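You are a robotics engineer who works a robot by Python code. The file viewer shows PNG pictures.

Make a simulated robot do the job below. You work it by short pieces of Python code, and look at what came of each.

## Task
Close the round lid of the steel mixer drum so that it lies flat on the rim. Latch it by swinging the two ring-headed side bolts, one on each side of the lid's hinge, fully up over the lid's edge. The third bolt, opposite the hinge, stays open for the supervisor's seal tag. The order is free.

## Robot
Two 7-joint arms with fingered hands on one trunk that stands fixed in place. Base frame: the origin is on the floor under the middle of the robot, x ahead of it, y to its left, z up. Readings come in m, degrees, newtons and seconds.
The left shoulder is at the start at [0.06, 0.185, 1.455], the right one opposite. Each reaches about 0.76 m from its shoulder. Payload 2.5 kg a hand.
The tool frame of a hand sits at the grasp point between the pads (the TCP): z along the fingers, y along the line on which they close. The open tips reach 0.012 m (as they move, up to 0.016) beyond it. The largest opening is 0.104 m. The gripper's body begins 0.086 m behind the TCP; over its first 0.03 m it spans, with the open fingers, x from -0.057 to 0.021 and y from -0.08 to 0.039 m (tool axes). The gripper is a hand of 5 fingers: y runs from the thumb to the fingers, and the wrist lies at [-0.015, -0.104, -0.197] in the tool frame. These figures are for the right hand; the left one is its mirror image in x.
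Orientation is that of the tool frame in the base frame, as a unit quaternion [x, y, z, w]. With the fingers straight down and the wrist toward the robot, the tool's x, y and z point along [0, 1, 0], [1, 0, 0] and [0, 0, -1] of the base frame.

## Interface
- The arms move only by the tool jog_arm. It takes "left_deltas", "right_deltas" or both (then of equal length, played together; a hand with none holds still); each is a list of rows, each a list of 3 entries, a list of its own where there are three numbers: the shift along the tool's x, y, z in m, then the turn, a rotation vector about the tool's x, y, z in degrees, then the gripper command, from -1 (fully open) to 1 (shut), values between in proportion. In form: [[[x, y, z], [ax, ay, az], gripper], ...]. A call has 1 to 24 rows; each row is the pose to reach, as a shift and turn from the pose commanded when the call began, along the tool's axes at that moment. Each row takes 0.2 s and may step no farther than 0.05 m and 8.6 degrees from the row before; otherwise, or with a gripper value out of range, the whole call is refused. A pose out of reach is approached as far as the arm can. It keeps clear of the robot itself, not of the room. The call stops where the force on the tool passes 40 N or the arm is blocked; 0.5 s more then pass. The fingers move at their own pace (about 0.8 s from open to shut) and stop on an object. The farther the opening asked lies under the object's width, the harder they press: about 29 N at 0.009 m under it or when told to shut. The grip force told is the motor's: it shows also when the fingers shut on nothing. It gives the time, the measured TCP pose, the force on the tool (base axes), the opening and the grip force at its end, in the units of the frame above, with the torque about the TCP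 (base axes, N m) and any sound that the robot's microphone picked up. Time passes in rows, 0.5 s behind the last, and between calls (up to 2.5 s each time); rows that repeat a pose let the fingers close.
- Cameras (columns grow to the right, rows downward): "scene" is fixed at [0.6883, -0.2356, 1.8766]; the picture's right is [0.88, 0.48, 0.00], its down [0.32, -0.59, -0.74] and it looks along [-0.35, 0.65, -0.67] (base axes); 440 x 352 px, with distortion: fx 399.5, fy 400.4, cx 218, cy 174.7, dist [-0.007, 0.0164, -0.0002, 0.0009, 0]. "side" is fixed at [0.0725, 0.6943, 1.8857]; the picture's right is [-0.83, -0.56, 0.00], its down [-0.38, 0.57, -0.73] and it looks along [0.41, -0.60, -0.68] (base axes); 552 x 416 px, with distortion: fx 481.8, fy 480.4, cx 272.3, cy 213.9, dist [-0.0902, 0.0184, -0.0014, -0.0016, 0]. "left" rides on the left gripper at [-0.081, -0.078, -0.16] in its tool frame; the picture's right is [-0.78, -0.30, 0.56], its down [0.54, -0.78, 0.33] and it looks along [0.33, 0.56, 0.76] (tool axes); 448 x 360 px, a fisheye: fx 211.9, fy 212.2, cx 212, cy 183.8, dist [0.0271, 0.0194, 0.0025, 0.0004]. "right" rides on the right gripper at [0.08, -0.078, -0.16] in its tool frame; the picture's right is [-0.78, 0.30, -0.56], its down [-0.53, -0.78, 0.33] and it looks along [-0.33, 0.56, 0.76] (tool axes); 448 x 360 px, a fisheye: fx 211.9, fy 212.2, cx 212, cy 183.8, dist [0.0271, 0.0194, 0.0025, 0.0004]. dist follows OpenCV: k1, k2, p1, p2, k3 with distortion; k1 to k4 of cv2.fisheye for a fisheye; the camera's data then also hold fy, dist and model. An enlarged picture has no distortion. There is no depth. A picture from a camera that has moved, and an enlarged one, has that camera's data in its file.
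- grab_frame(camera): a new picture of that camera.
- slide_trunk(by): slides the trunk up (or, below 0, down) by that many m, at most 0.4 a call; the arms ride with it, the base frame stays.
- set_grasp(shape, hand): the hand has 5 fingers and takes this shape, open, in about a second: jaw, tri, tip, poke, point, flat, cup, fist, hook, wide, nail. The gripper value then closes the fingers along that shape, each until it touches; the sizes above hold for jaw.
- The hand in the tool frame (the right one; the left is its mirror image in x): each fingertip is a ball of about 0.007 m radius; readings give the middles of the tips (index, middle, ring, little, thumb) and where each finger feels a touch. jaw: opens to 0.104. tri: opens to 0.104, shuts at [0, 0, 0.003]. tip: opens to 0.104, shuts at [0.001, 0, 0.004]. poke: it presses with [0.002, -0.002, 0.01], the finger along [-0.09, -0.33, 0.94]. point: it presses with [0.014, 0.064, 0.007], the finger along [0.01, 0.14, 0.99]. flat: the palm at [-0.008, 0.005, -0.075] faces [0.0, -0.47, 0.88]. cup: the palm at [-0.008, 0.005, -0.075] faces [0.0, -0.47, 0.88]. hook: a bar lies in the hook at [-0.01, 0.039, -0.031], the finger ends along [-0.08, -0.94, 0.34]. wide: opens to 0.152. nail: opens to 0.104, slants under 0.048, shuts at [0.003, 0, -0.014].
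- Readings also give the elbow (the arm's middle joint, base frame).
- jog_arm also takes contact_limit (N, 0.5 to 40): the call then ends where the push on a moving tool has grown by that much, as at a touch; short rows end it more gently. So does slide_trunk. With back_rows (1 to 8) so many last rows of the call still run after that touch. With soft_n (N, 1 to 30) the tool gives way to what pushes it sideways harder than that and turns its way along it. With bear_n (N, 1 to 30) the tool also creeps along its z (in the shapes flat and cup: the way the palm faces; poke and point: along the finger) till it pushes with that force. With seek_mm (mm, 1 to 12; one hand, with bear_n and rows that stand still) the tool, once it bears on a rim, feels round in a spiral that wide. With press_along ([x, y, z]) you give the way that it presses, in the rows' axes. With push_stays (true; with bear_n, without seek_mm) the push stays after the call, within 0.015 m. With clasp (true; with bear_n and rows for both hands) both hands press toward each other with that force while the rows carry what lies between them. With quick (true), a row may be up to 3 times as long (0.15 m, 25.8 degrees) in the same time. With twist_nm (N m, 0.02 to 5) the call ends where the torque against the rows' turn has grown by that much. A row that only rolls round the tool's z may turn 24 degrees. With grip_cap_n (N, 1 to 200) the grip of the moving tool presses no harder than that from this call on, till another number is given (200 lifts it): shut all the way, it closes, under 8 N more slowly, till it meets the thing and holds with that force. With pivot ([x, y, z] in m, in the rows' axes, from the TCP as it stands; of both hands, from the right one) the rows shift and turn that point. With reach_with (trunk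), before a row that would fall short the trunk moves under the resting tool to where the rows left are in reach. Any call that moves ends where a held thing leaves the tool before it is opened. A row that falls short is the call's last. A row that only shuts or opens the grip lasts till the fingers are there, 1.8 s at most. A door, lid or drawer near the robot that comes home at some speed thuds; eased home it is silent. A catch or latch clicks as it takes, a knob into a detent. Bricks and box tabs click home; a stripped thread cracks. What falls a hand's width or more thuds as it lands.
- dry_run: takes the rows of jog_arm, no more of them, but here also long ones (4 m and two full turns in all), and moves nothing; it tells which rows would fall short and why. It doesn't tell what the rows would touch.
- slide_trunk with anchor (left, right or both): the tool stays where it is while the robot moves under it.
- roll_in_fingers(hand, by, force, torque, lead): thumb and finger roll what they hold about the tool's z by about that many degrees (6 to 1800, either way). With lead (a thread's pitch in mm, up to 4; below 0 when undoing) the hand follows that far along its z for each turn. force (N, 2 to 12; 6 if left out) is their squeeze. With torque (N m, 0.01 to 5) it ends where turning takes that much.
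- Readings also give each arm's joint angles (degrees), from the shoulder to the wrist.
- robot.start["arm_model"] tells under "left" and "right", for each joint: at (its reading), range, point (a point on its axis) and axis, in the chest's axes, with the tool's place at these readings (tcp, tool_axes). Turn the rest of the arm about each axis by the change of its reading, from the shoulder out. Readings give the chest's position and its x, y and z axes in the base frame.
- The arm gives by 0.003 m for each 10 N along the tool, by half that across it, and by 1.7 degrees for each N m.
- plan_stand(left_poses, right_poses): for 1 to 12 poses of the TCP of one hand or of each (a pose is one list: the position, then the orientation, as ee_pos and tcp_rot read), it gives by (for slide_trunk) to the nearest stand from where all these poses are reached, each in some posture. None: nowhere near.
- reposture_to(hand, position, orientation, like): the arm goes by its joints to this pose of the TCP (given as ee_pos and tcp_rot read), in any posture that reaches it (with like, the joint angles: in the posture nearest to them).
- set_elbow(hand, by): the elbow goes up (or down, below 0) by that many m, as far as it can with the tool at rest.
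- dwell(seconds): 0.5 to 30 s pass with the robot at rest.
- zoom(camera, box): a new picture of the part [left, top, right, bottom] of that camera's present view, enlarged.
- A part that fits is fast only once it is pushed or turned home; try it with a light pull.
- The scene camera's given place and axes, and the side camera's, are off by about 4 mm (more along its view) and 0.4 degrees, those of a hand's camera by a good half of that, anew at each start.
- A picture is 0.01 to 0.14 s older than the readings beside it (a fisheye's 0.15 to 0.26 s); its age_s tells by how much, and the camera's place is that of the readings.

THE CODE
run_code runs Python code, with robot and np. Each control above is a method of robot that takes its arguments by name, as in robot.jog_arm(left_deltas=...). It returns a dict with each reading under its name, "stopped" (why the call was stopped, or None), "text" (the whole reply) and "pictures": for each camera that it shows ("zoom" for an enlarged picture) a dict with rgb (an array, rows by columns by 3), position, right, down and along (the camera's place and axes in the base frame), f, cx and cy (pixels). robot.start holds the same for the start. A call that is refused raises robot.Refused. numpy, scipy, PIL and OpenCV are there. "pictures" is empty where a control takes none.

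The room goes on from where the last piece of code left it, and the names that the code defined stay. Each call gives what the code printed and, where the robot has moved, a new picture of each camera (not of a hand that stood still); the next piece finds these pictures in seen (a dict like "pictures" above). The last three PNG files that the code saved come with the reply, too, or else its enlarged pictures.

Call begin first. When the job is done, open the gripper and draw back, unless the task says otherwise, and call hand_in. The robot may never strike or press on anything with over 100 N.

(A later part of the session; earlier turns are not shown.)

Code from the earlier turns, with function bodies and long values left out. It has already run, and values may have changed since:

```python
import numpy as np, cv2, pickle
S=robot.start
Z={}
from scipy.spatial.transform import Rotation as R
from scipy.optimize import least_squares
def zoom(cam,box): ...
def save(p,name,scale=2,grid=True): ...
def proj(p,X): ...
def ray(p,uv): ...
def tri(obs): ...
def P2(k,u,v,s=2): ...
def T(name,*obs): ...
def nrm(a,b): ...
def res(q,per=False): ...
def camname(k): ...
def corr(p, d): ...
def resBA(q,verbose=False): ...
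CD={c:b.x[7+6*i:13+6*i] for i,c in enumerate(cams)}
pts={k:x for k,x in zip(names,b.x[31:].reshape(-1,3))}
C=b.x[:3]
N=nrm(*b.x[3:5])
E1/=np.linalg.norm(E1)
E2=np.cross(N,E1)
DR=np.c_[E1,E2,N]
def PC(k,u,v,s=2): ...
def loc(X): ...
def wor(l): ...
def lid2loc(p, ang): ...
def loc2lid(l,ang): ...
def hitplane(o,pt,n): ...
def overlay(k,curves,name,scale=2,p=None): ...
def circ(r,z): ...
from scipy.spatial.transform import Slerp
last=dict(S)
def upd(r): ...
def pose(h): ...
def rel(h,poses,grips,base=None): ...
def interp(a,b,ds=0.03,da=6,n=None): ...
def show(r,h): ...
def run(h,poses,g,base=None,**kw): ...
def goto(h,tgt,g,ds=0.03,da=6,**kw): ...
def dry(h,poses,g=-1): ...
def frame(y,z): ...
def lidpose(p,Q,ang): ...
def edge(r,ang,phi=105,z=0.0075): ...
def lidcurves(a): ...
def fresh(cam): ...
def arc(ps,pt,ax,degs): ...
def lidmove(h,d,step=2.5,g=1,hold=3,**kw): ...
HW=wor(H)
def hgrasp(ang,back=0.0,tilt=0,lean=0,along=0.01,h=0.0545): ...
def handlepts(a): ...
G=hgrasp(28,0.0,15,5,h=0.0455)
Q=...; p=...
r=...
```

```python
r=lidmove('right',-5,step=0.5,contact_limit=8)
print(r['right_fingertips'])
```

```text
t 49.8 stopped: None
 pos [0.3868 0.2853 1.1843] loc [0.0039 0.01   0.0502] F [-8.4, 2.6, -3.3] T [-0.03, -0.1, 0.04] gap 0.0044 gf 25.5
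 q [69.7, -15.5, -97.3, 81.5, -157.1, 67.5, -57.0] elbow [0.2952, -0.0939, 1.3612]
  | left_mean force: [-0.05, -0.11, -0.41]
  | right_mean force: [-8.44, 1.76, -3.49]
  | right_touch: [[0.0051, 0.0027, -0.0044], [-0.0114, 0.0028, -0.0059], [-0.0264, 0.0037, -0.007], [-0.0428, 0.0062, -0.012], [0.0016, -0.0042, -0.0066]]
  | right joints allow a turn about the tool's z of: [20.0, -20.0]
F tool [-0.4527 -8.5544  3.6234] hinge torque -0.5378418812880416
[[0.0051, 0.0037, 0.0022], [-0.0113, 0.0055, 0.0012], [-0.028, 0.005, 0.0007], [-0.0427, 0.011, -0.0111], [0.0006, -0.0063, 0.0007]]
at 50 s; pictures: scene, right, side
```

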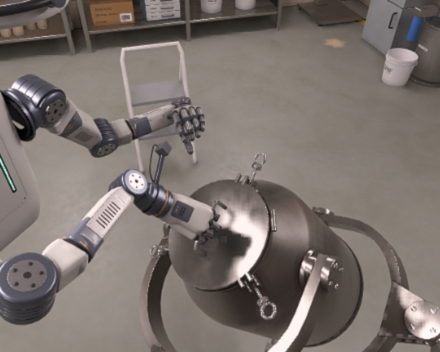

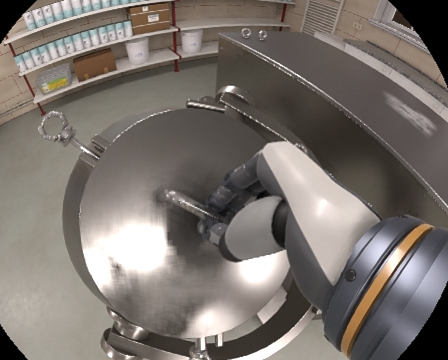

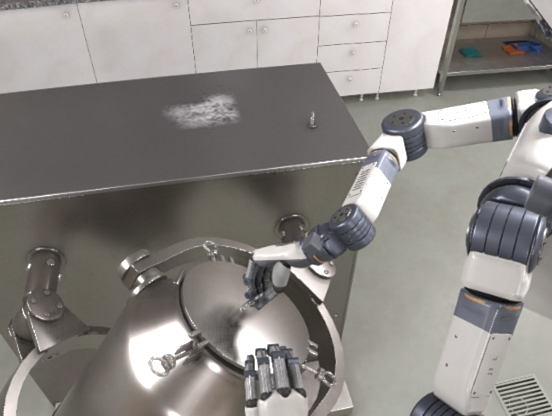

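```python
p,Q=pose('right')
ps=[(p-N*d-E1*d*0.4,Q) for d in np.arange(0.001,0.0161,0.001)]
r=run('right',ps,1,contact_limit=7)
r=upd(robot.dwell(seconds=0.5));show(r,'right');print(np.array(r['right_wrist_force'])@DR)
Z['s4']=zoom('scene',[150,160,300,320]);Z['d4']=zoom('side',[160,235,345,400]);save(Z['s4'],'a.png');save(Z['d4'],'b.png')
```

```text
t 53.4 stopped: None
 pos [0.3858 0.2928 1.172 ] loc [-0.0013  0.013   0.0371] F [-8.8, 0.7, 0.1] T [0.01, -0.14, 0.04] gap 0.0022 gf 25.7
 q [68.3, -17.0, -98.7, 78.3, -158.7, 65.5, -56.3] elbow [0.2893, -0.0865, 1.3572]
  | right_touch: [-, -, -, [-0.0415, 0.0066, -0.0146], -]
  | right joints allow a turn about the tool's z of: [10.0, -20.0]
t 53.9 stopped: None
 pos [0.3858 0.293  1.1719] loc [-0.0013  0.0131  0.0369] F [-9.3, 1.1, -0.2] T [0.03, -0.13, 0.02] gap 0.0022 gf 25.2
 q [68.2, -17.0, -98.7, 78.2, -158.7, 65.5, -56.3] elbow [0.2893, -0.0865, 1.3572]
  | left_mean force: [-0.45, 0.15, -0.04]
  | right_mean force: [-8.76, 1.14, -0.11]
  | right_touch: [-, -, -, [-0.0413, 0.0061, -0.0143], -]
[-7.4546  5.0373  2.6066]
at 54 s; pictures: scene, right, side, a.png, b.png
```

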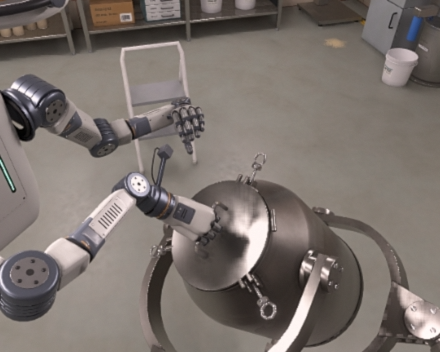

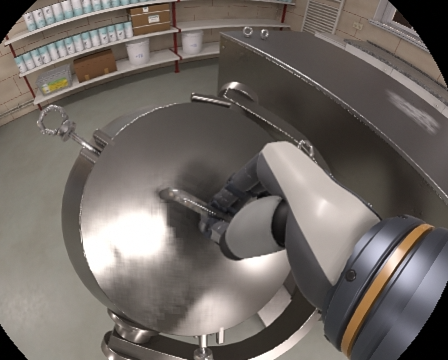

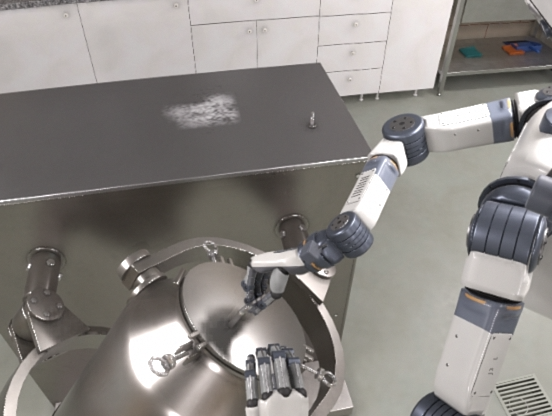

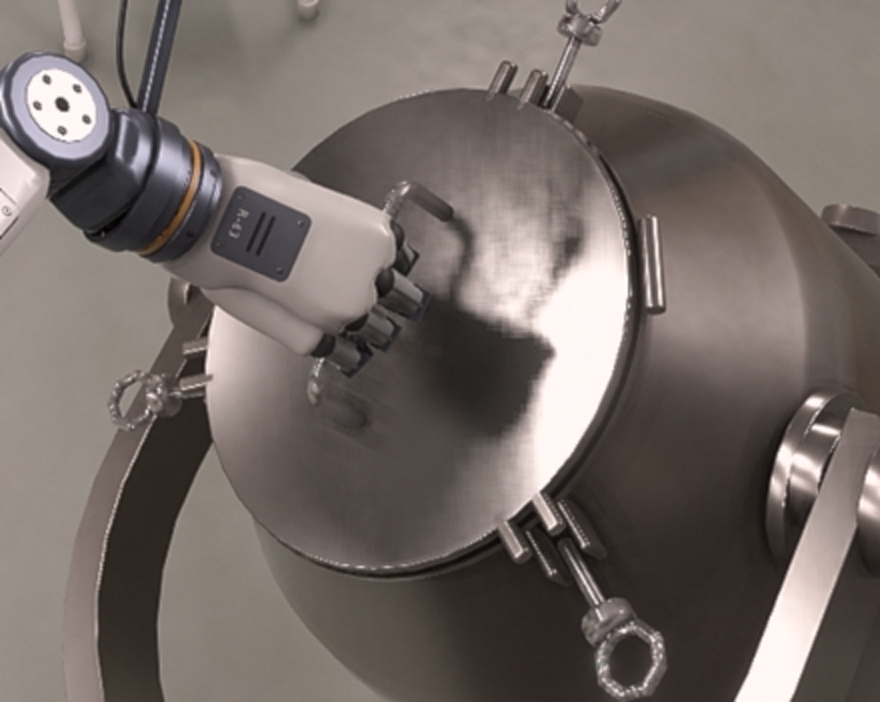

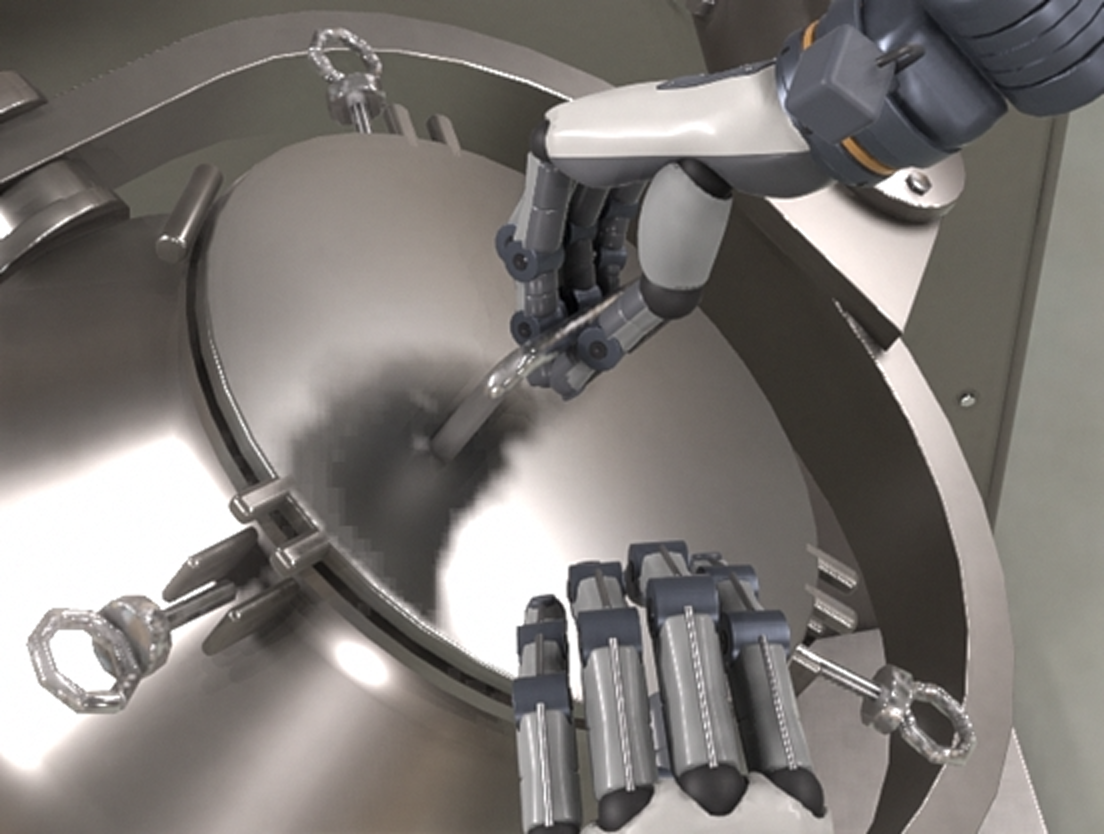

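```python
p,Q=pose('right')
r=run('right',[(p,Q)]*5,[0.7,0.3,0,-0.1,-0.1])
ps=[(p+N*0.04+[0,0,0.01],Q),(p+N*0.08+[0.02,-0.02,0.04],Q)]
dry('right',ps,-0.1)
r=goto('right',ps[0],-0.1,ds=0.012,contact_limit=8)
if not r['stopped']: r=goto('right',ps[1],-0.1,ds=0.02)
print(pose('left'))
# left: bolt geometry
def bolt(phi):
    u=np.array([np.cos(np.radians(phi)),np.sin(np.radians(phi)),0]);return DR@u,DR@np.cross([0,0,1],u)
uL,tL=bolt(60);uR,tR=bolt(-60)
print(uL,tL,uR,tR)
```

```text
t 58.4 stopped: None
 pos [0.3847 0.2949 1.1718] loc [-0.0018  0.0152  0.0363] F [-0.1, 0.5, -0.8] T [0.01, 0.03, 0.01] gap 0.057 gf 0.1
 q [68.0, -17.7, -98.8, 78.0, -159.2, 66.3, -55.5] elbow [0.2936, -0.0843, 1.355]
  | left_mean force: [-0.11, -0.02, -0.04]
  | right_mean force: [-0.11, 0.0, -0.21]
  | right joints allow a turn about the tool's z of: [10.0, -20.0]
every row is in reach
right fingertips at the last pose, as now bent (base frame): [[0.42, 0.238, 1.278], [0.42, 0.224, 1.268], [0.421, 0.209, 1.262], [0.423, 0.189, 1.264], [0.349, 0.233, 1.273]]
t 60.8 stopped: None
 pos [0.3803 0.2702 1.2159] loc [0.011  0.0099 0.0851] F [-0.6, 0.0, 0.3] T [0.0, 0.0, 0.02] gap 0.057 gf 0.1
 q [72.1, -12.1, -94.0, 90.1, -155.6, 73.1, -57.4] elbow [0.3081, -0.1069, 1.3716]
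  | right joints allow a turn about the tool's z of: [20.0, -20.0]
 err mm [ 8.7 -3.6  1.9] deg 0.25
t 62.1 stopped: None
 pos [0.3775 0.234  1.2754] loc [ 0.0302 -0.0011  0.1512] F [0.1, 0.5, 0.1] T [0.03, 0.01, -0.03] gap 0.057 gf 0.1
 q [81.0, -5.4, -88.2, 102.2, -146.0, 79.5, -58.0] elbow [0.3242, -0.139, 1.409]
  | right joints allow a turn about the tool's z of: [60.0, -160.0]
 err mm [ 0.1 -0.5 -0.7] deg 0.42
(array([0.2593, 0.4079, 1.268 ]), Rotation.from_matrix(array([[ 0.737 ,  0.0804,  0.6711],
                            [ 0.6583, -0.3103, -0.6858],
                            [ 0.1531,  0.9472, -0.2816]])))
[0.0214 0.8532 0.5212] [-0.9348  0.2019 -0.2921] [ 0.7989 -0.6014 -0.0077] [0.486  0.6379 0.5974]
at 62 s; pictures: scene, right, side
```

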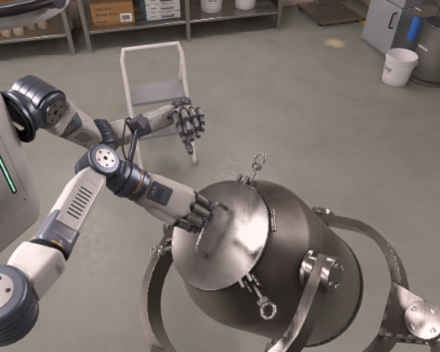

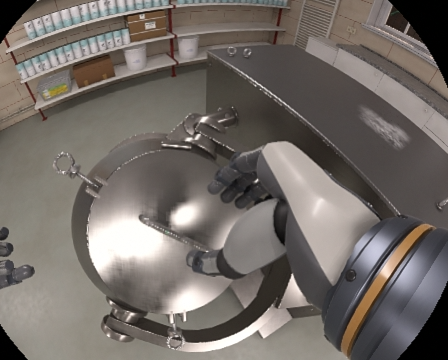

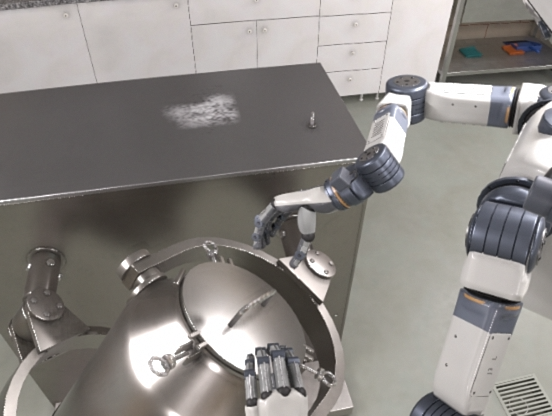

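```python
def bl(X,phi):
    u,t=bolt(phi);d=X-C;return np.array([d@u,d@t,d@N])
for nm,o,phi in [('R shaft end',PC('scene2',522,430),-59.3),('R nut in',PC('scene2',574,521),-59.3),('R ring c',PC('scene2',617,598),-59.3),('R ring out',PC('scene2',644,644),-59.3),
                 ('L shaft end',PC('side2',280,516),60.1),('L nut in',PC('side2',205,549),60.1),('L ring c',PC('side2',125,587),60.1),('L ring out',PC('side2',80,608),60.1)]:
    x=hitplane(o,wor([0,0,-0.022]),N);print(nm,bl(x,phi))
for o in [PC('scene2',568,598),PC('scene2',668,598),PC('scene2',584,598),PC('scene2',651,598)]:
    print(bl(hitplane(o,wor([0,0,-0.0215]),N),-59.3))
Z['r5']=zoom('right',[40,135,130,225]);Z['s5']=zoom('scene',[215,255,300,330]);Z['d5']=zoom('side',[140,320,230,390])
for k,n in zip(['r5','s5','d5'],'abc'): save(Z[k],n+'.png')
```

```text
R shaft end [ 0.144   0.0015 -0.022 ]
R nut in [ 0.1815  0.0005 -0.022 ]
R ring c [ 0.2113 -0.0005 -0.022 ]
R ring out [ 0.2288 -0.0007 -0.022 ]
L shaft end [ 0.1465  0.0028 -0.022 ]
L nut in [ 0.1798  0.0008 -0.022 ]
L ring c [ 0.2134 -0.0004 -0.022 ]
L ring out [ 0.2311 -0.0011 -0.022 ]
[ 0.201  -0.0147 -0.0215]
[ 0.2223  0.0143 -0.0215]
[ 0.2045 -0.01   -0.0215]
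[ 0.2187  0.0094 -0.0215]
at 62 s; pictures: a.png, b.png, c.png
```

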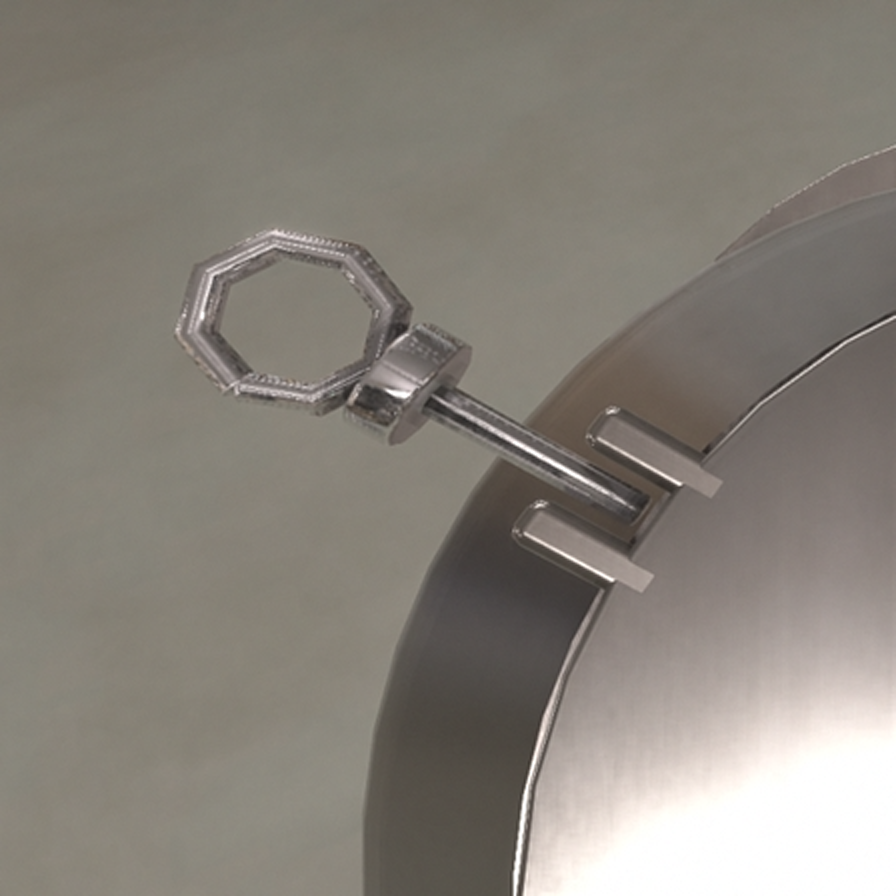

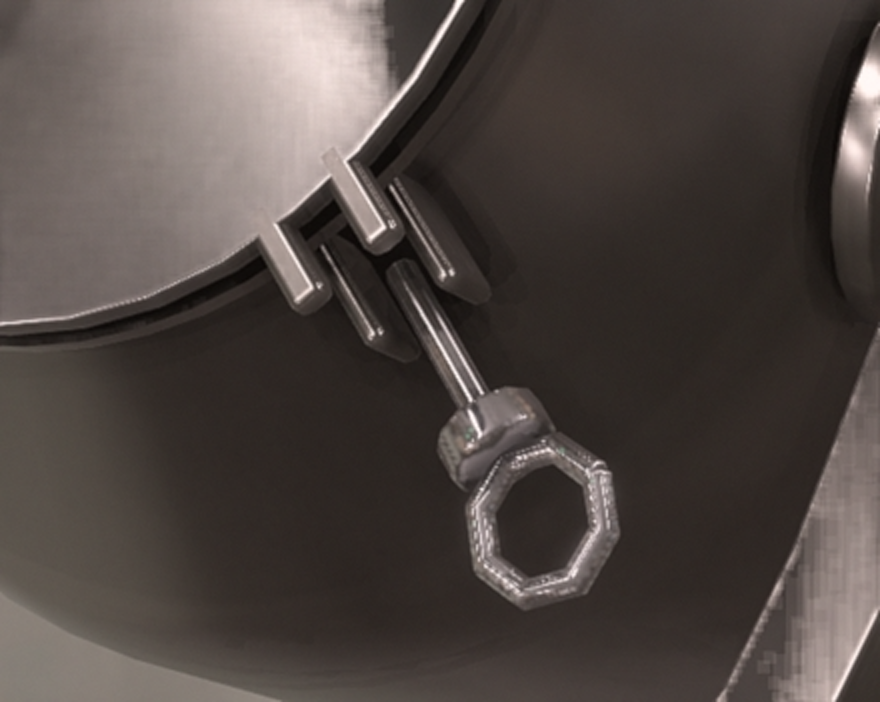

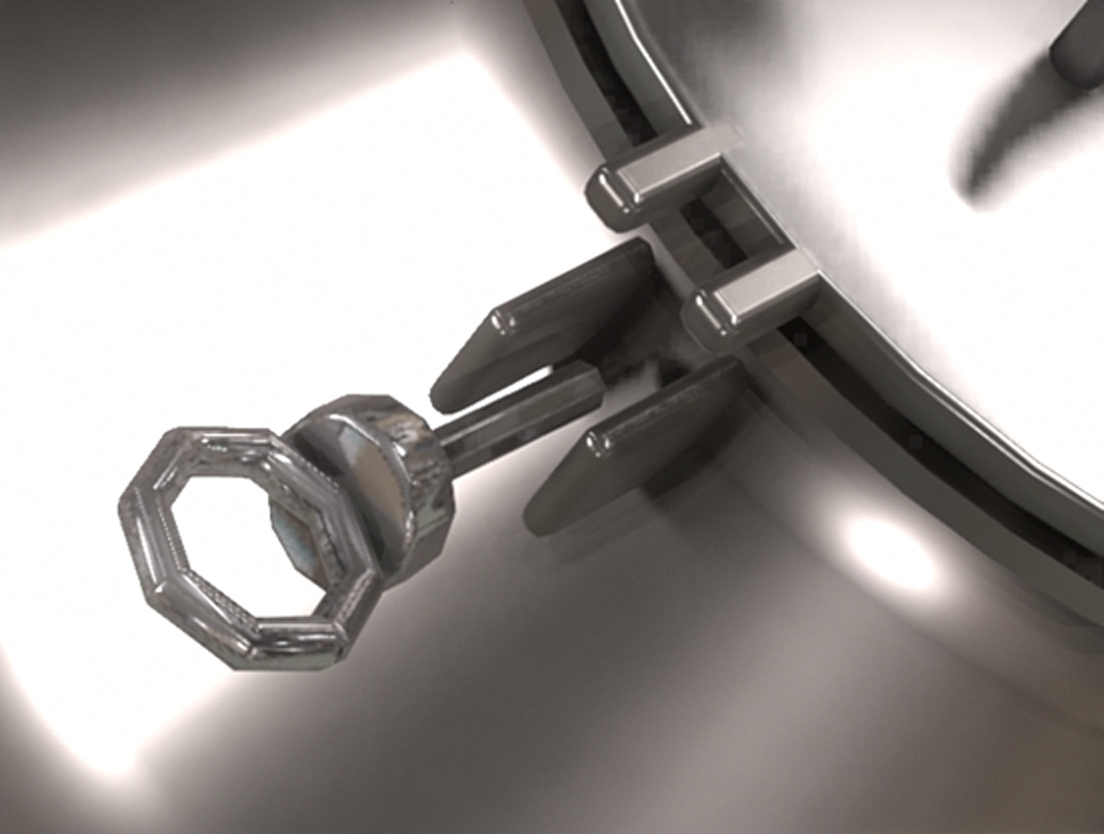

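```python
for zz in [-0.08,-0.11,-0.14,-0.17]:
    out=[]
    for o in [PC('side2',1028,540),PC('side2',1075,600),PC('side1',660,502),PC('side1',680,458),PC('left1',490,124),PC('left1',490,92),PC('left1',790,690),PC('scene2',790,600),PC('scene2',860,600)]:
        l=loc(hitplane(o,wor([0,0,zz]),N));out.append((round(np.hypot(*l[:2]),3),round(np.degrees(np.arctan2(l[1],l[0])))))
    print(zz,[(float(a),b) for a,b in out])
X,rr=tri([PC('side2',742,34),PC('left1',795,206)]);print(loc(X),rr)
r=upd(robot.set_grasp(shape='hook',hand='right'));show(r,'right');print(np.array(r['right_fingertips']))
save(zoom('side',[215,170,375,290]),'a.png')
```

```text
-0.08 [(0.318, -150), (0.332, -155), (0.298, -69), (0.334, -71), (0.286, -69), (0.31, -68), (0.263, -162), (0.227, -51), (0.245, -47)]
-0.11 [(0.361, -146), (0.374, -151), (0.343, -73), (0.381, -75), (0.311, -72), (0.337, -70), (0.29, -159), (0.215, -52), (0.233, -48)]
-0.14 [(0.406, -143), (0.417, -148), (0.389, -76), (0.429, -77), (0.337, -74), (0.364, -72), (0.317, -158), (0.203, -54), (0.221, -49)]
-0.17 [(0.451, -140), (0.461, -145), (0.435, -78), (0.478, -79), (0.364, -76), (0.392, -74), (0.345, -156), (0.191, -56), (0.209, -50)]
[-0.0559 -0.2907 -0.0125] [[0.2, 0.1], [-0.2, -0.1]]
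t 63.7 stopped: None
 pos [0.3774 0.2335 1.275 ] loc [ 0.0298 -0.0016  0.1512] F [-0.8, 0.2, -0.5] T [0.02, 0.0, -0.01] gap 0.0399 gf 0.0
 q [80.9, -5.2, -88.2, 102.3, -146.0, 79.5, -58.0] elbow [0.3242, -0.139, 1.409]
[[ 0.0073  0.0341 -0.0178]
 [-0.01    0.0386 -0.0094]
 [-0.0287  0.0355 -0.014 ]
 [-0.047   0.0259 -0.028 ]
 [ 0.0483  0.0488 -0.0417]]
at 64 s; pictures: scene, right, side, a.png
```

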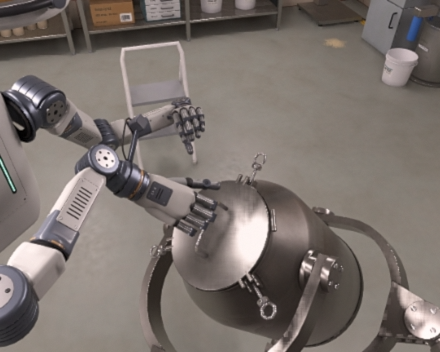

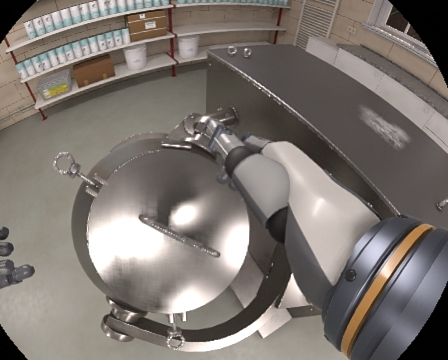

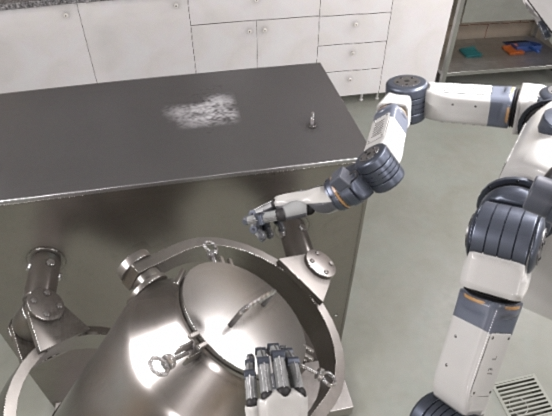

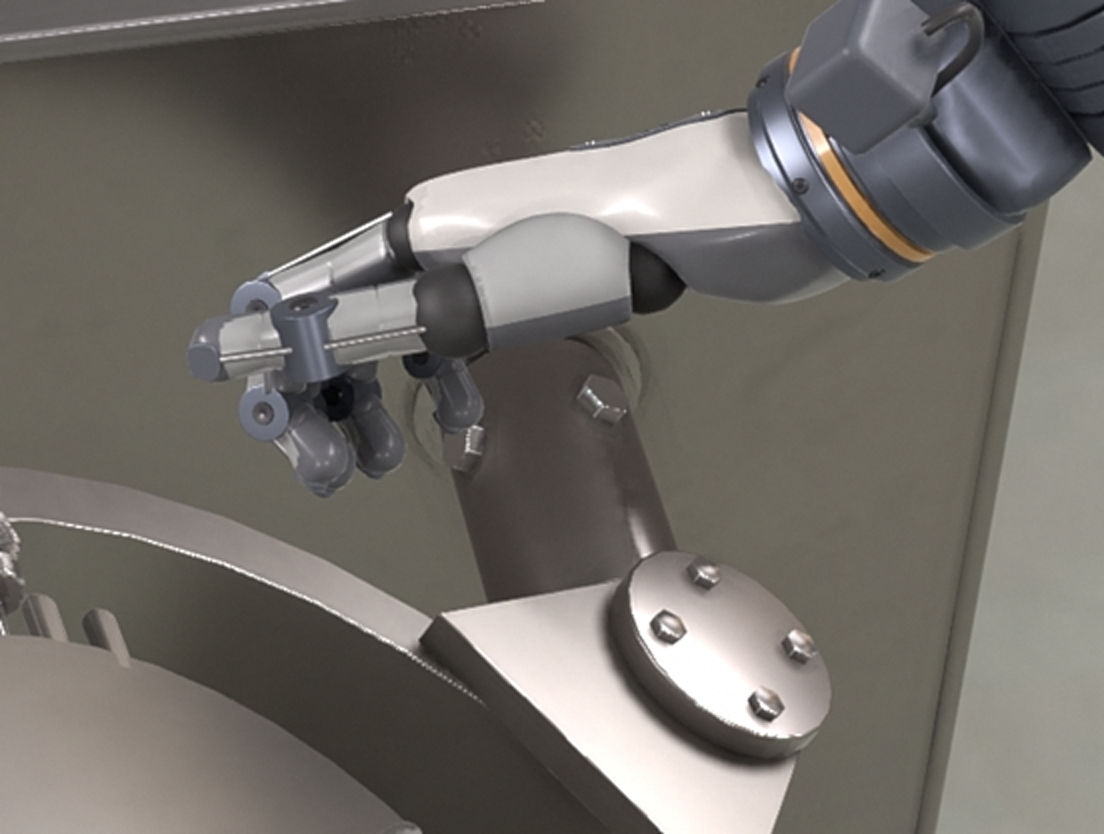

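```python
yin={'side1':[(555,524),(600,510),(660,502),(740,503),(830,520),(920,552),(1000,590),(1060,622)],
'left1':[(360,152),(420,133),(490,124),(560,132),(640,157),(720,195),(806,520),(795,630),(750,710)],
'scene2':[(747,700),(798,590),(840,480),(878,378)],
'side2':[(590,2),(720,65),(940,290),(1000,410),(1028,540),(1022,630),(960,760),(905,830)]}
yout={'side1':[(580,462),(680,457),(760,467),(830,482),(920,517),(1000,565)],
'left1':[(385,110),(440,96),(500,91),(570,98),(660,128),(730,165)],
'scene2':[(828,700),(878,580)],
'side2':[(965,265),(1020,370),(1060,480),(1075,600),(1060,700),(1000,830)]}
def ry(q):
    c=q[:3];n=nrm(q[3],q[4]);o=[]
    for D,r_ in((yin,q[5]),(yout,q[6])):
        for k,l in D.items():
            for uv in l:
                o.append(np.linalg.norm(loc(hitplane(PC(k,*uv),wor(c),DR@n))-c)-r_)
    return np.array(o)
sy=least_squares(ry,[0,0,-0.14,0.5,1.57,0.25,0.27],loss='soft_l1',f_scale=0.002)
print(sy.x,np.degrees(sy.x[3:5]),np.round(sy.fun*1000,1))
yc=sy.x[:3];yn=nrm(*sy.x[3:5]);a1=np.cross(yn,[0,0,1]);a1/=np.linalg.norm(a1);a2=np.cross(yn,a1)
tt=np.linspace(0,2*np.pi,361)
YK=[]
for rr in sy.x[5:7]:
    P=yc+rr*(np.outer(np.cos(tt),a1)+np.outer(np.sin(tt),a2));P=P[P[:,1]<0.0];YK.append(P)
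    ph=np.degrees(np.arctan2(P[:,1],P[:,0]))
    for f in [-30,-45,-60,-75,-90]:
        i=np.argmin(abs(ph-f));print(f,np.round(bl(wor(P[i]),-59.3),3))
overlay('scene0',[wor(YK[0]),wor(YK[1])],'a.png');overlay('right1',[wor(YK[0]),wor(YK[1])],'b.png')
```

```text
[-0.0317 -0.0716 -0.0645  0.1797  1.0635  0.2145  0.238 ] [10.2974 60.9343] [ -2.2  -0.2   0.9   2.    1.6   0.   -0.4   1.5  -3.   -0.6   1.9   0.9  -0.9   0.7 -48.4 -35.3 -25.4   2.9  -1.8  -2.2   3.9  -0.9   0.9  -0.3
   1.3   2.    1.2  -2.1   1.2   0.3   0.9   0.    0.1  -3.   -9.5  -3.    0.2   2.2   2.4  -0.7  -2.4   1.7  -1.9   0.8  -1.    0.7   1.4   0.4
   1.4]
-30 [ 0.18   0.102 -0.078]
-45 [ 0.223  0.057 -0.067]
-60 [ 0.251 -0.003 -0.055]
-75 [ 0.259 -0.073 -0.044]
-90 [ 0.242 -0.144 -0.034]
-30 [ 0.204  0.113 -0.078]
-45 [ 0.247  0.063 -0.066]
-60 [ 0.276 -0.004 -0.053]
-75 [ 0.282 -0.078 -0.041]
-90 [ 0.262 -0.157 -0.03 ]
at 64 s; pictures: a.png, b.png
```

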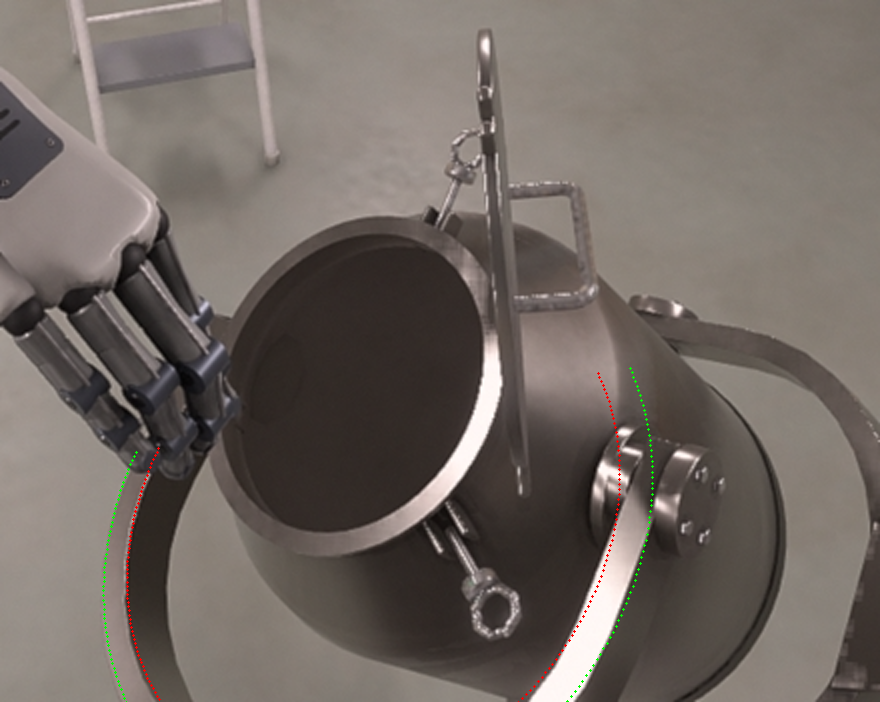

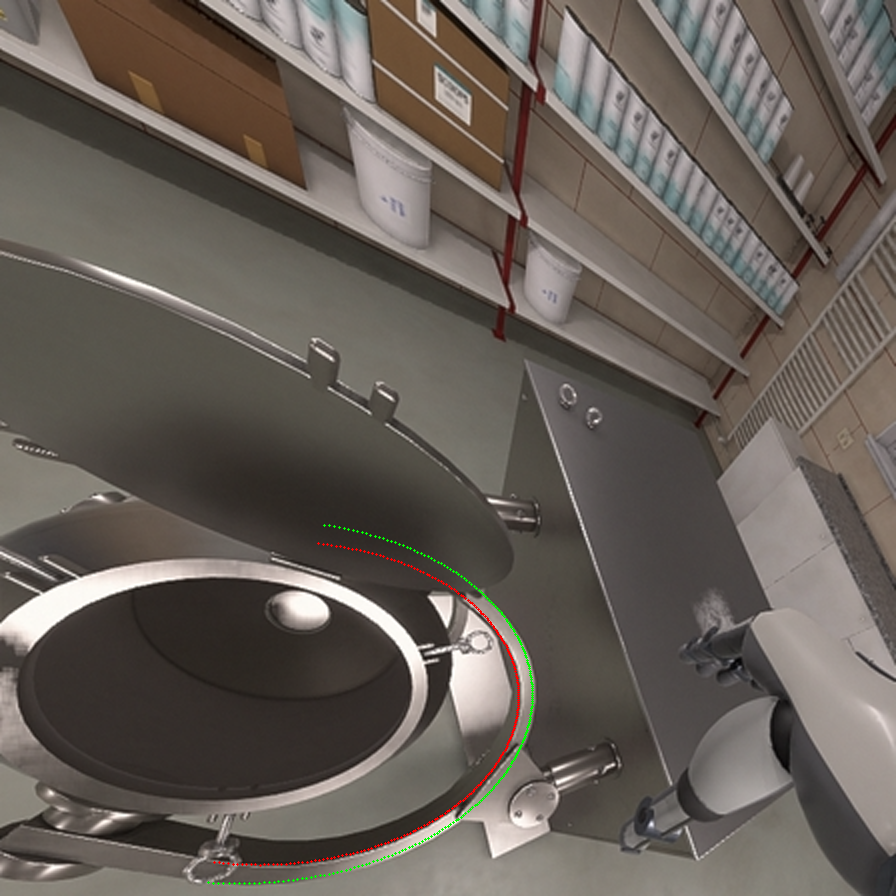

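```python
tipsR=np.array(last['right_fingertips'])
PIV=np.array([0.143,-0.0235])
def hookpose(h,phi,rad,z,tilt=0,lean=14,toff=0,tips=None,yaw=0):
    u,t=bolt(phi);sg=1 if h=='right' else -1
    mid=(tips[1]+tips[2])/2
    Q=R.from_rotvec(np.radians(yaw)*N)*R.from_rotvec(np.radians(tilt)*t)*frame(u,-N)*R.from_rotvec([0,np.radians(lean*sg),0])
    return C+u*rad+t*toff+N*z-Q.apply(mid),Q
def tip_at(beta,rho=0.076,off=0.010):
    b=np.radians(beta);return PIV+rho*np.array([np.cos(b),np.sin(b)])+off*np.array([np.sin(b),-np.cos(b)])
PR=-59.3
psR=[hookpose('right',PR,0.243,0.06,tips=tipsR),hookpose('right',PR,0.243,-0.03,tips=tipsR),hookpose('right',PR,0.22,-0.038,tips=tipsR)]+[hookpose('right',PR,*tip_at(b),tips=tipsR) for b in [30,60,92]]
for p,Q in psR: print(p,p+Q.apply([-0.015,-0.104,-0.197]),[bl(p+Q.apply(x),PR).round(3).tolist() for x in tipsR])
print(robot.plan_stand(right_poses=[np.r_[p,Q.as_quat()].tolist() for p,Q in psR])['text'])
L0=(np.array([0.30,0.45,1.52]),R.from_quat(S['left_tcp_rot']))
p,Q=pose('left')
Lm=(p+[0.0,0.03,0.09],Slerp([0,1],R.concatenate([Q,L0[1]]))(0.3))
dry('left',[Lm,L0],0.3)
```

```text
[0.563  0.1661 1.1946] [0.3832 0.0975 1.3078] [[0.24, 0.024, 0.072], [0.245, 0.01, 0.06], [0.241, -0.01, 0.06], [0.232, -0.031, 0.069], [0.255, 0.058, 0.105]]
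[0.5949 0.2094 1.1224] [0.4151 0.1408 1.2356] [[0.24, 0.024, -0.018], [0.245, 0.01, -0.03], [0.241, -0.01, -0.03], [0.232, -0.031, -0.021], [0.255, 0.058, 0.015]]
[0.5792 0.2269 1.116 ] [0.3994 0.1583 1.2292] [[0.217, 0.024, -0.026], [0.222, 0.01, -0.038], [0.218, -0.01, -0.038], [0.209, -0.031, -0.029], [0.232, 0.058, 0.007]]
[0.5587 0.2095 1.1511] [0.3789 0.1409 1.2644] [[0.211, 0.024, 0.018], [0.215, 0.01, 0.006], [0.212, -0.01, 0.006], [0.203, -0.031, 0.015], [0.226, 0.058, 0.051]]
[0.5281 0.2087 1.1764] [0.3483 0.1401 1.2896] [[0.187, 0.024, 0.05], [0.191, 0.01, 0.037], [0.188, -0.01, 0.037], [0.179, -0.031, 0.046], [0.201, 0.058, 0.083]]
[0.491  0.2246 1.1888] [0.3112 0.156  1.3021] [[0.147, 0.024, 0.065], [0.152, 0.01, 0.053], [0.149, -0.01, 0.053], [0.139, -0.031, 0.062], [0.162, 0.058, 0.098]]
by: -0.2
every row is in reach
left fingertips at the last pose, as now bent (base frame): [[0.324, 0.447, 1.515], [0.325, 0.464, 1.516], [0.325, 0.481, 1.518], [0.327, 0.495, 1.532], [0.273, 0.454, 1.516]]
at 64 s; pictures: scene, side
```

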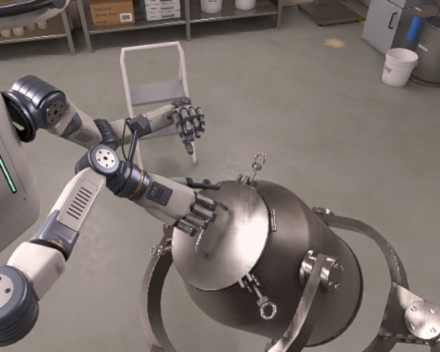

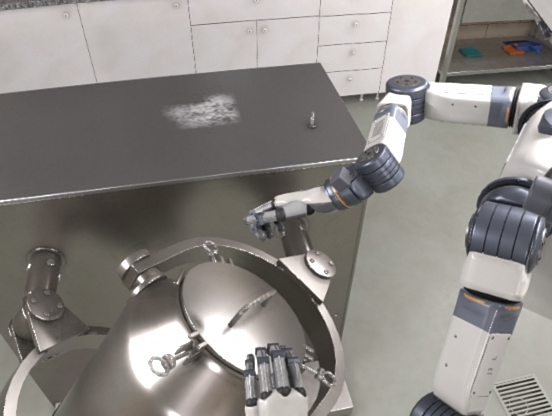

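```python
L0=(np.array([0.30,0.48,1.58]),R.from_quat(S['left_tcp_rot']))
r=goto('left',Lm,0.3,ds=0.025,da=5)
r=goto('left',L0,0.3,ds=0.025,da=5)
pre=hookpose('right',PR,0.17,0.16,tips=tipsR)
dry('right',[pre],-1)
```

```text
t 66.1 stopped: None
 pos [0.2583 0.4419 1.3579] loc [0.0271 0.2522 0.1596] F [-0.4, 0.9, -1.4] T [0.02, -0.01, -0.01] gap 0.0368 gf 0.1
 q [-29.2, 40.7, 79.0, 90.4, 132.8, -92.3, -61.6] elbow [-0.0288, 0.3739, 1.2839]
  | left joints allow a turn about the tool's z of: [70.0, -190.0]
 err mm [-1.  4.  0.] deg 0.25
t 69.6 stopped: None
 pos [0.3016 0.4775 1.5792] loc [0.1852 0.3302 0.3046] F [-0.7, -0.5, 0.6] T [0.02, -0.01, -0.03] gap 0.0368 gf 0.1
 q [-8.2, 107.6, 68.8, 65.0, 92.7, -115.5, -9.1] elbow [0.0806, 0.4351, 1.5499]
  | left joints allow a turn about the tool's z of: [20.0, -30.0]
 err mm [ 1.6 -2.5 -0.8] deg 0.44
every row is in reach
right fingertips at the last pose, as now bent (base frame): [[0.49, 0.135, 1.289], [0.489, 0.128, 1.271], [0.476, 0.119, 1.26], [0.453, 0.106, 1.255], [0.507, 0.131, 1.336]]
at 70 s; pictures: scene, left, side
```

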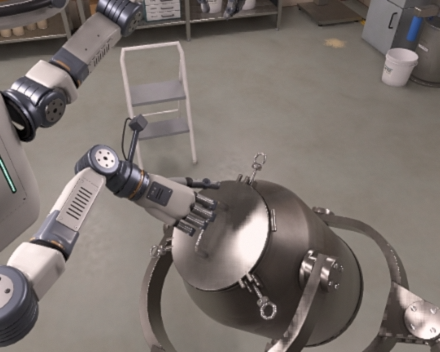

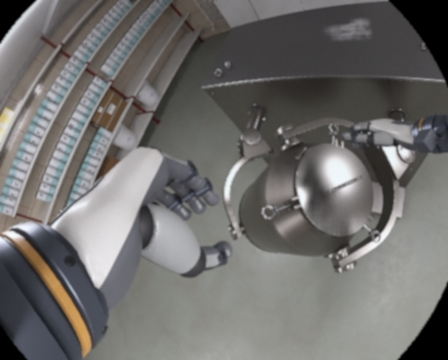

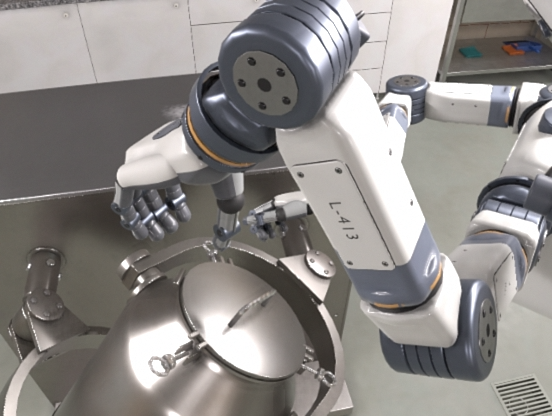

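```python
r=goto('right',pre,-1,ds=0.02,da=5)
r=upd(robot.slide_trunk(by=-0.19,anchor='right'));show(r,'right');print(r['left_ee_pos'],r['chest position'])
dry('right',psR,-1)
```

```text
t 71.7 stopped: None
 pos [0.4679 0.1622 1.2725] loc [ 0.0848 -0.1029  0.1514] F [0.0, 0.3, 0.2] T [-0.01, 0.0, -0.03] gap 0.0399 gf 0.0
 q [86.2, -0.4, -99.5, 102.5, -155.2, 89.1, -16.5] elbow [0.3285, -0.1622, 1.4262]
  | right joints allow a turn about the tool's z of: [220.0, -30.0]
 err mm [-0.9  0.8 -2.3] deg 0.58
t 75.1 stopped: None
 pos [0.4676 0.1612 1.2725] loc [ 0.0843 -0.1036  0.152 ] F [0.0, -0.9, -0.7] T [-0.02, -0.05, -0.01] gap 0.0399 gf 0.1
 q [105.6, -0.8, -77.0, 97.0, -132.9, 96.4, -34.1] elbow [0.3213, -0.161, 1.3319]
[0.3012, 0.478, 1.3889] [-0.0005, -0.0006, 1.2575]
every row is in reach
right fingertips at the last pose, as now bent (base frame): [[0.513, 0.199, 1.205], [0.512, 0.191, 1.187], [0.499, 0.183, 1.176], [0.477, 0.17, 1.171], [0.53, 0.195, 1.253]]
at 75 s; pictures: scene, right, left, side
```

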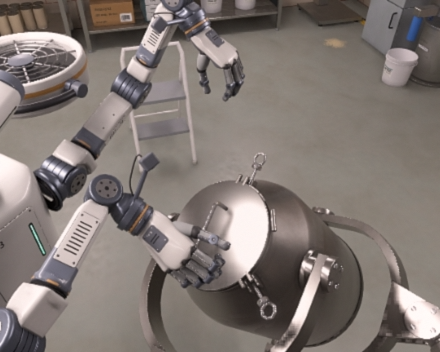

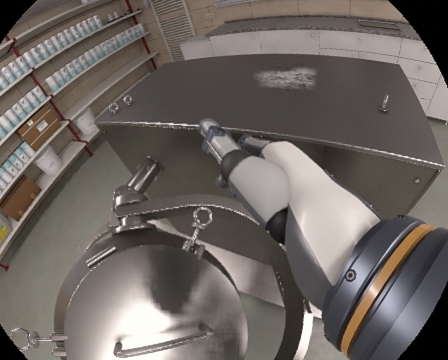

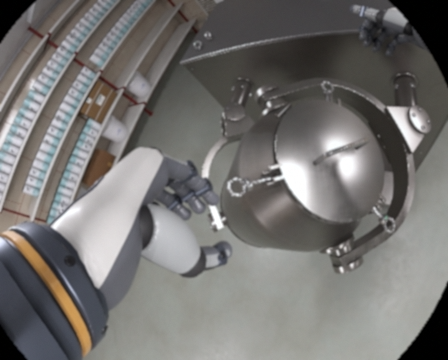

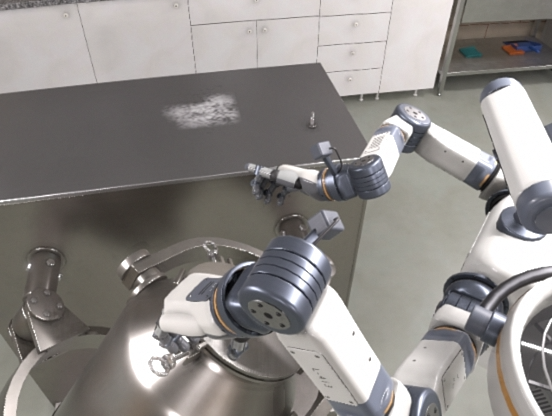

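```python
def boltpts(phi,beta):
    u,t=bolt(phi);b=np.radians(beta);d=u*np.cos(b)+N*np.sin(b);P=C+u*PIV[0]+N*PIV[1]
    t2=np.linspace(0,2*np.pi,40)
    return np.r_[P+np.outer(np.linspace(0,0.05,15),d),P+0.069*d+0.015*(np.outer(np.cos(t2),d)+np.outer(np.sin(t2),t))]
def tipsW(h):
    p,Q=pose(h);return p+Q.apply(np.array(last[h+'_fingertips']))
def zoomat(cam,X,half):
    f=robot.grab_frame(camera=cam)['pictures'][cam];u=proj(corr(f,CD[cam]),X)[0];hh,ww=f['rgb'].shape[:2]
    x=int(np.clip(u[0],half,ww-half-1));y=int(np.clip(u[1],half,hh-half-1))
    return zoom(cam,[x-half,y-half,x+half,y+half])
r=goto('right',hookpose('right',PR,0.246,0.07,tips=tipsR),-1,ds=0.02)
r=goto('right',hookpose('right',PR,0.246,0.015,tips=tipsR),-1,ds=0.012,contact_limit=4)
print([bl(x,PR).round(4).tolist() for x in tipsW('right')])
for cam,n,hf in [('right','a',60),('scene','b',50),('side','c',50)]:
    Z[cam+'6']=zoomat(cam,pts['ringR'],hf)
    overlay(cam+'6',[boltpts(PR,1),tipsW('right'),wor(YK[0]),wor(YK[1])],n+'.png')
```

```text
t 76.7 stopped: None
 pos [0.5612 0.1603 1.2021] loc [ 0.1247 -0.1679  0.0628] F [0.0, 0.3, -0.4] T [0.04, -0.02, -0.01] gap 0.0399 gf 0.1
 q [97.0, -0.7, -86.0, 81.1, -141.2, 78.1, -39.3] elbow [0.3268, -0.1631, 1.2919]
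  | right joints allow a turn about the tool's z of: [70.0, -40.0]
 err mm [-0.6  0.8 -0.5] deg 0.3
t 79.2 stopped: None
 pos [0.5819 0.1841 1.1587] loc [ 0.1254 -0.1704  0.0092] F [0.4, -0.3, -0.5] T [0.0, -0.02, 0.01] gap 0.0399 gf 0.1
 q [93.5, -7.1, -92.1, 70.3, -144.0, 70.7, -36.6] elbow [0.3255, -0.1331, 1.2748]
  | right joints allow a turn about the tool's z of: [50.0, -40.0]
 err mm [ 0.6 -1.9  0.2] deg 0.3
[[0.2443, 0.0241, 0.0275], [0.2477, 0.0087, 0.0186], [0.2419, -0.0096, 0.0175], [0.231, -0.0324, 0.0272], [0.259, 0.0577, 0.0627]]
at 79 s; pictures: scene, right, side, a.png, b.png, c.png
```

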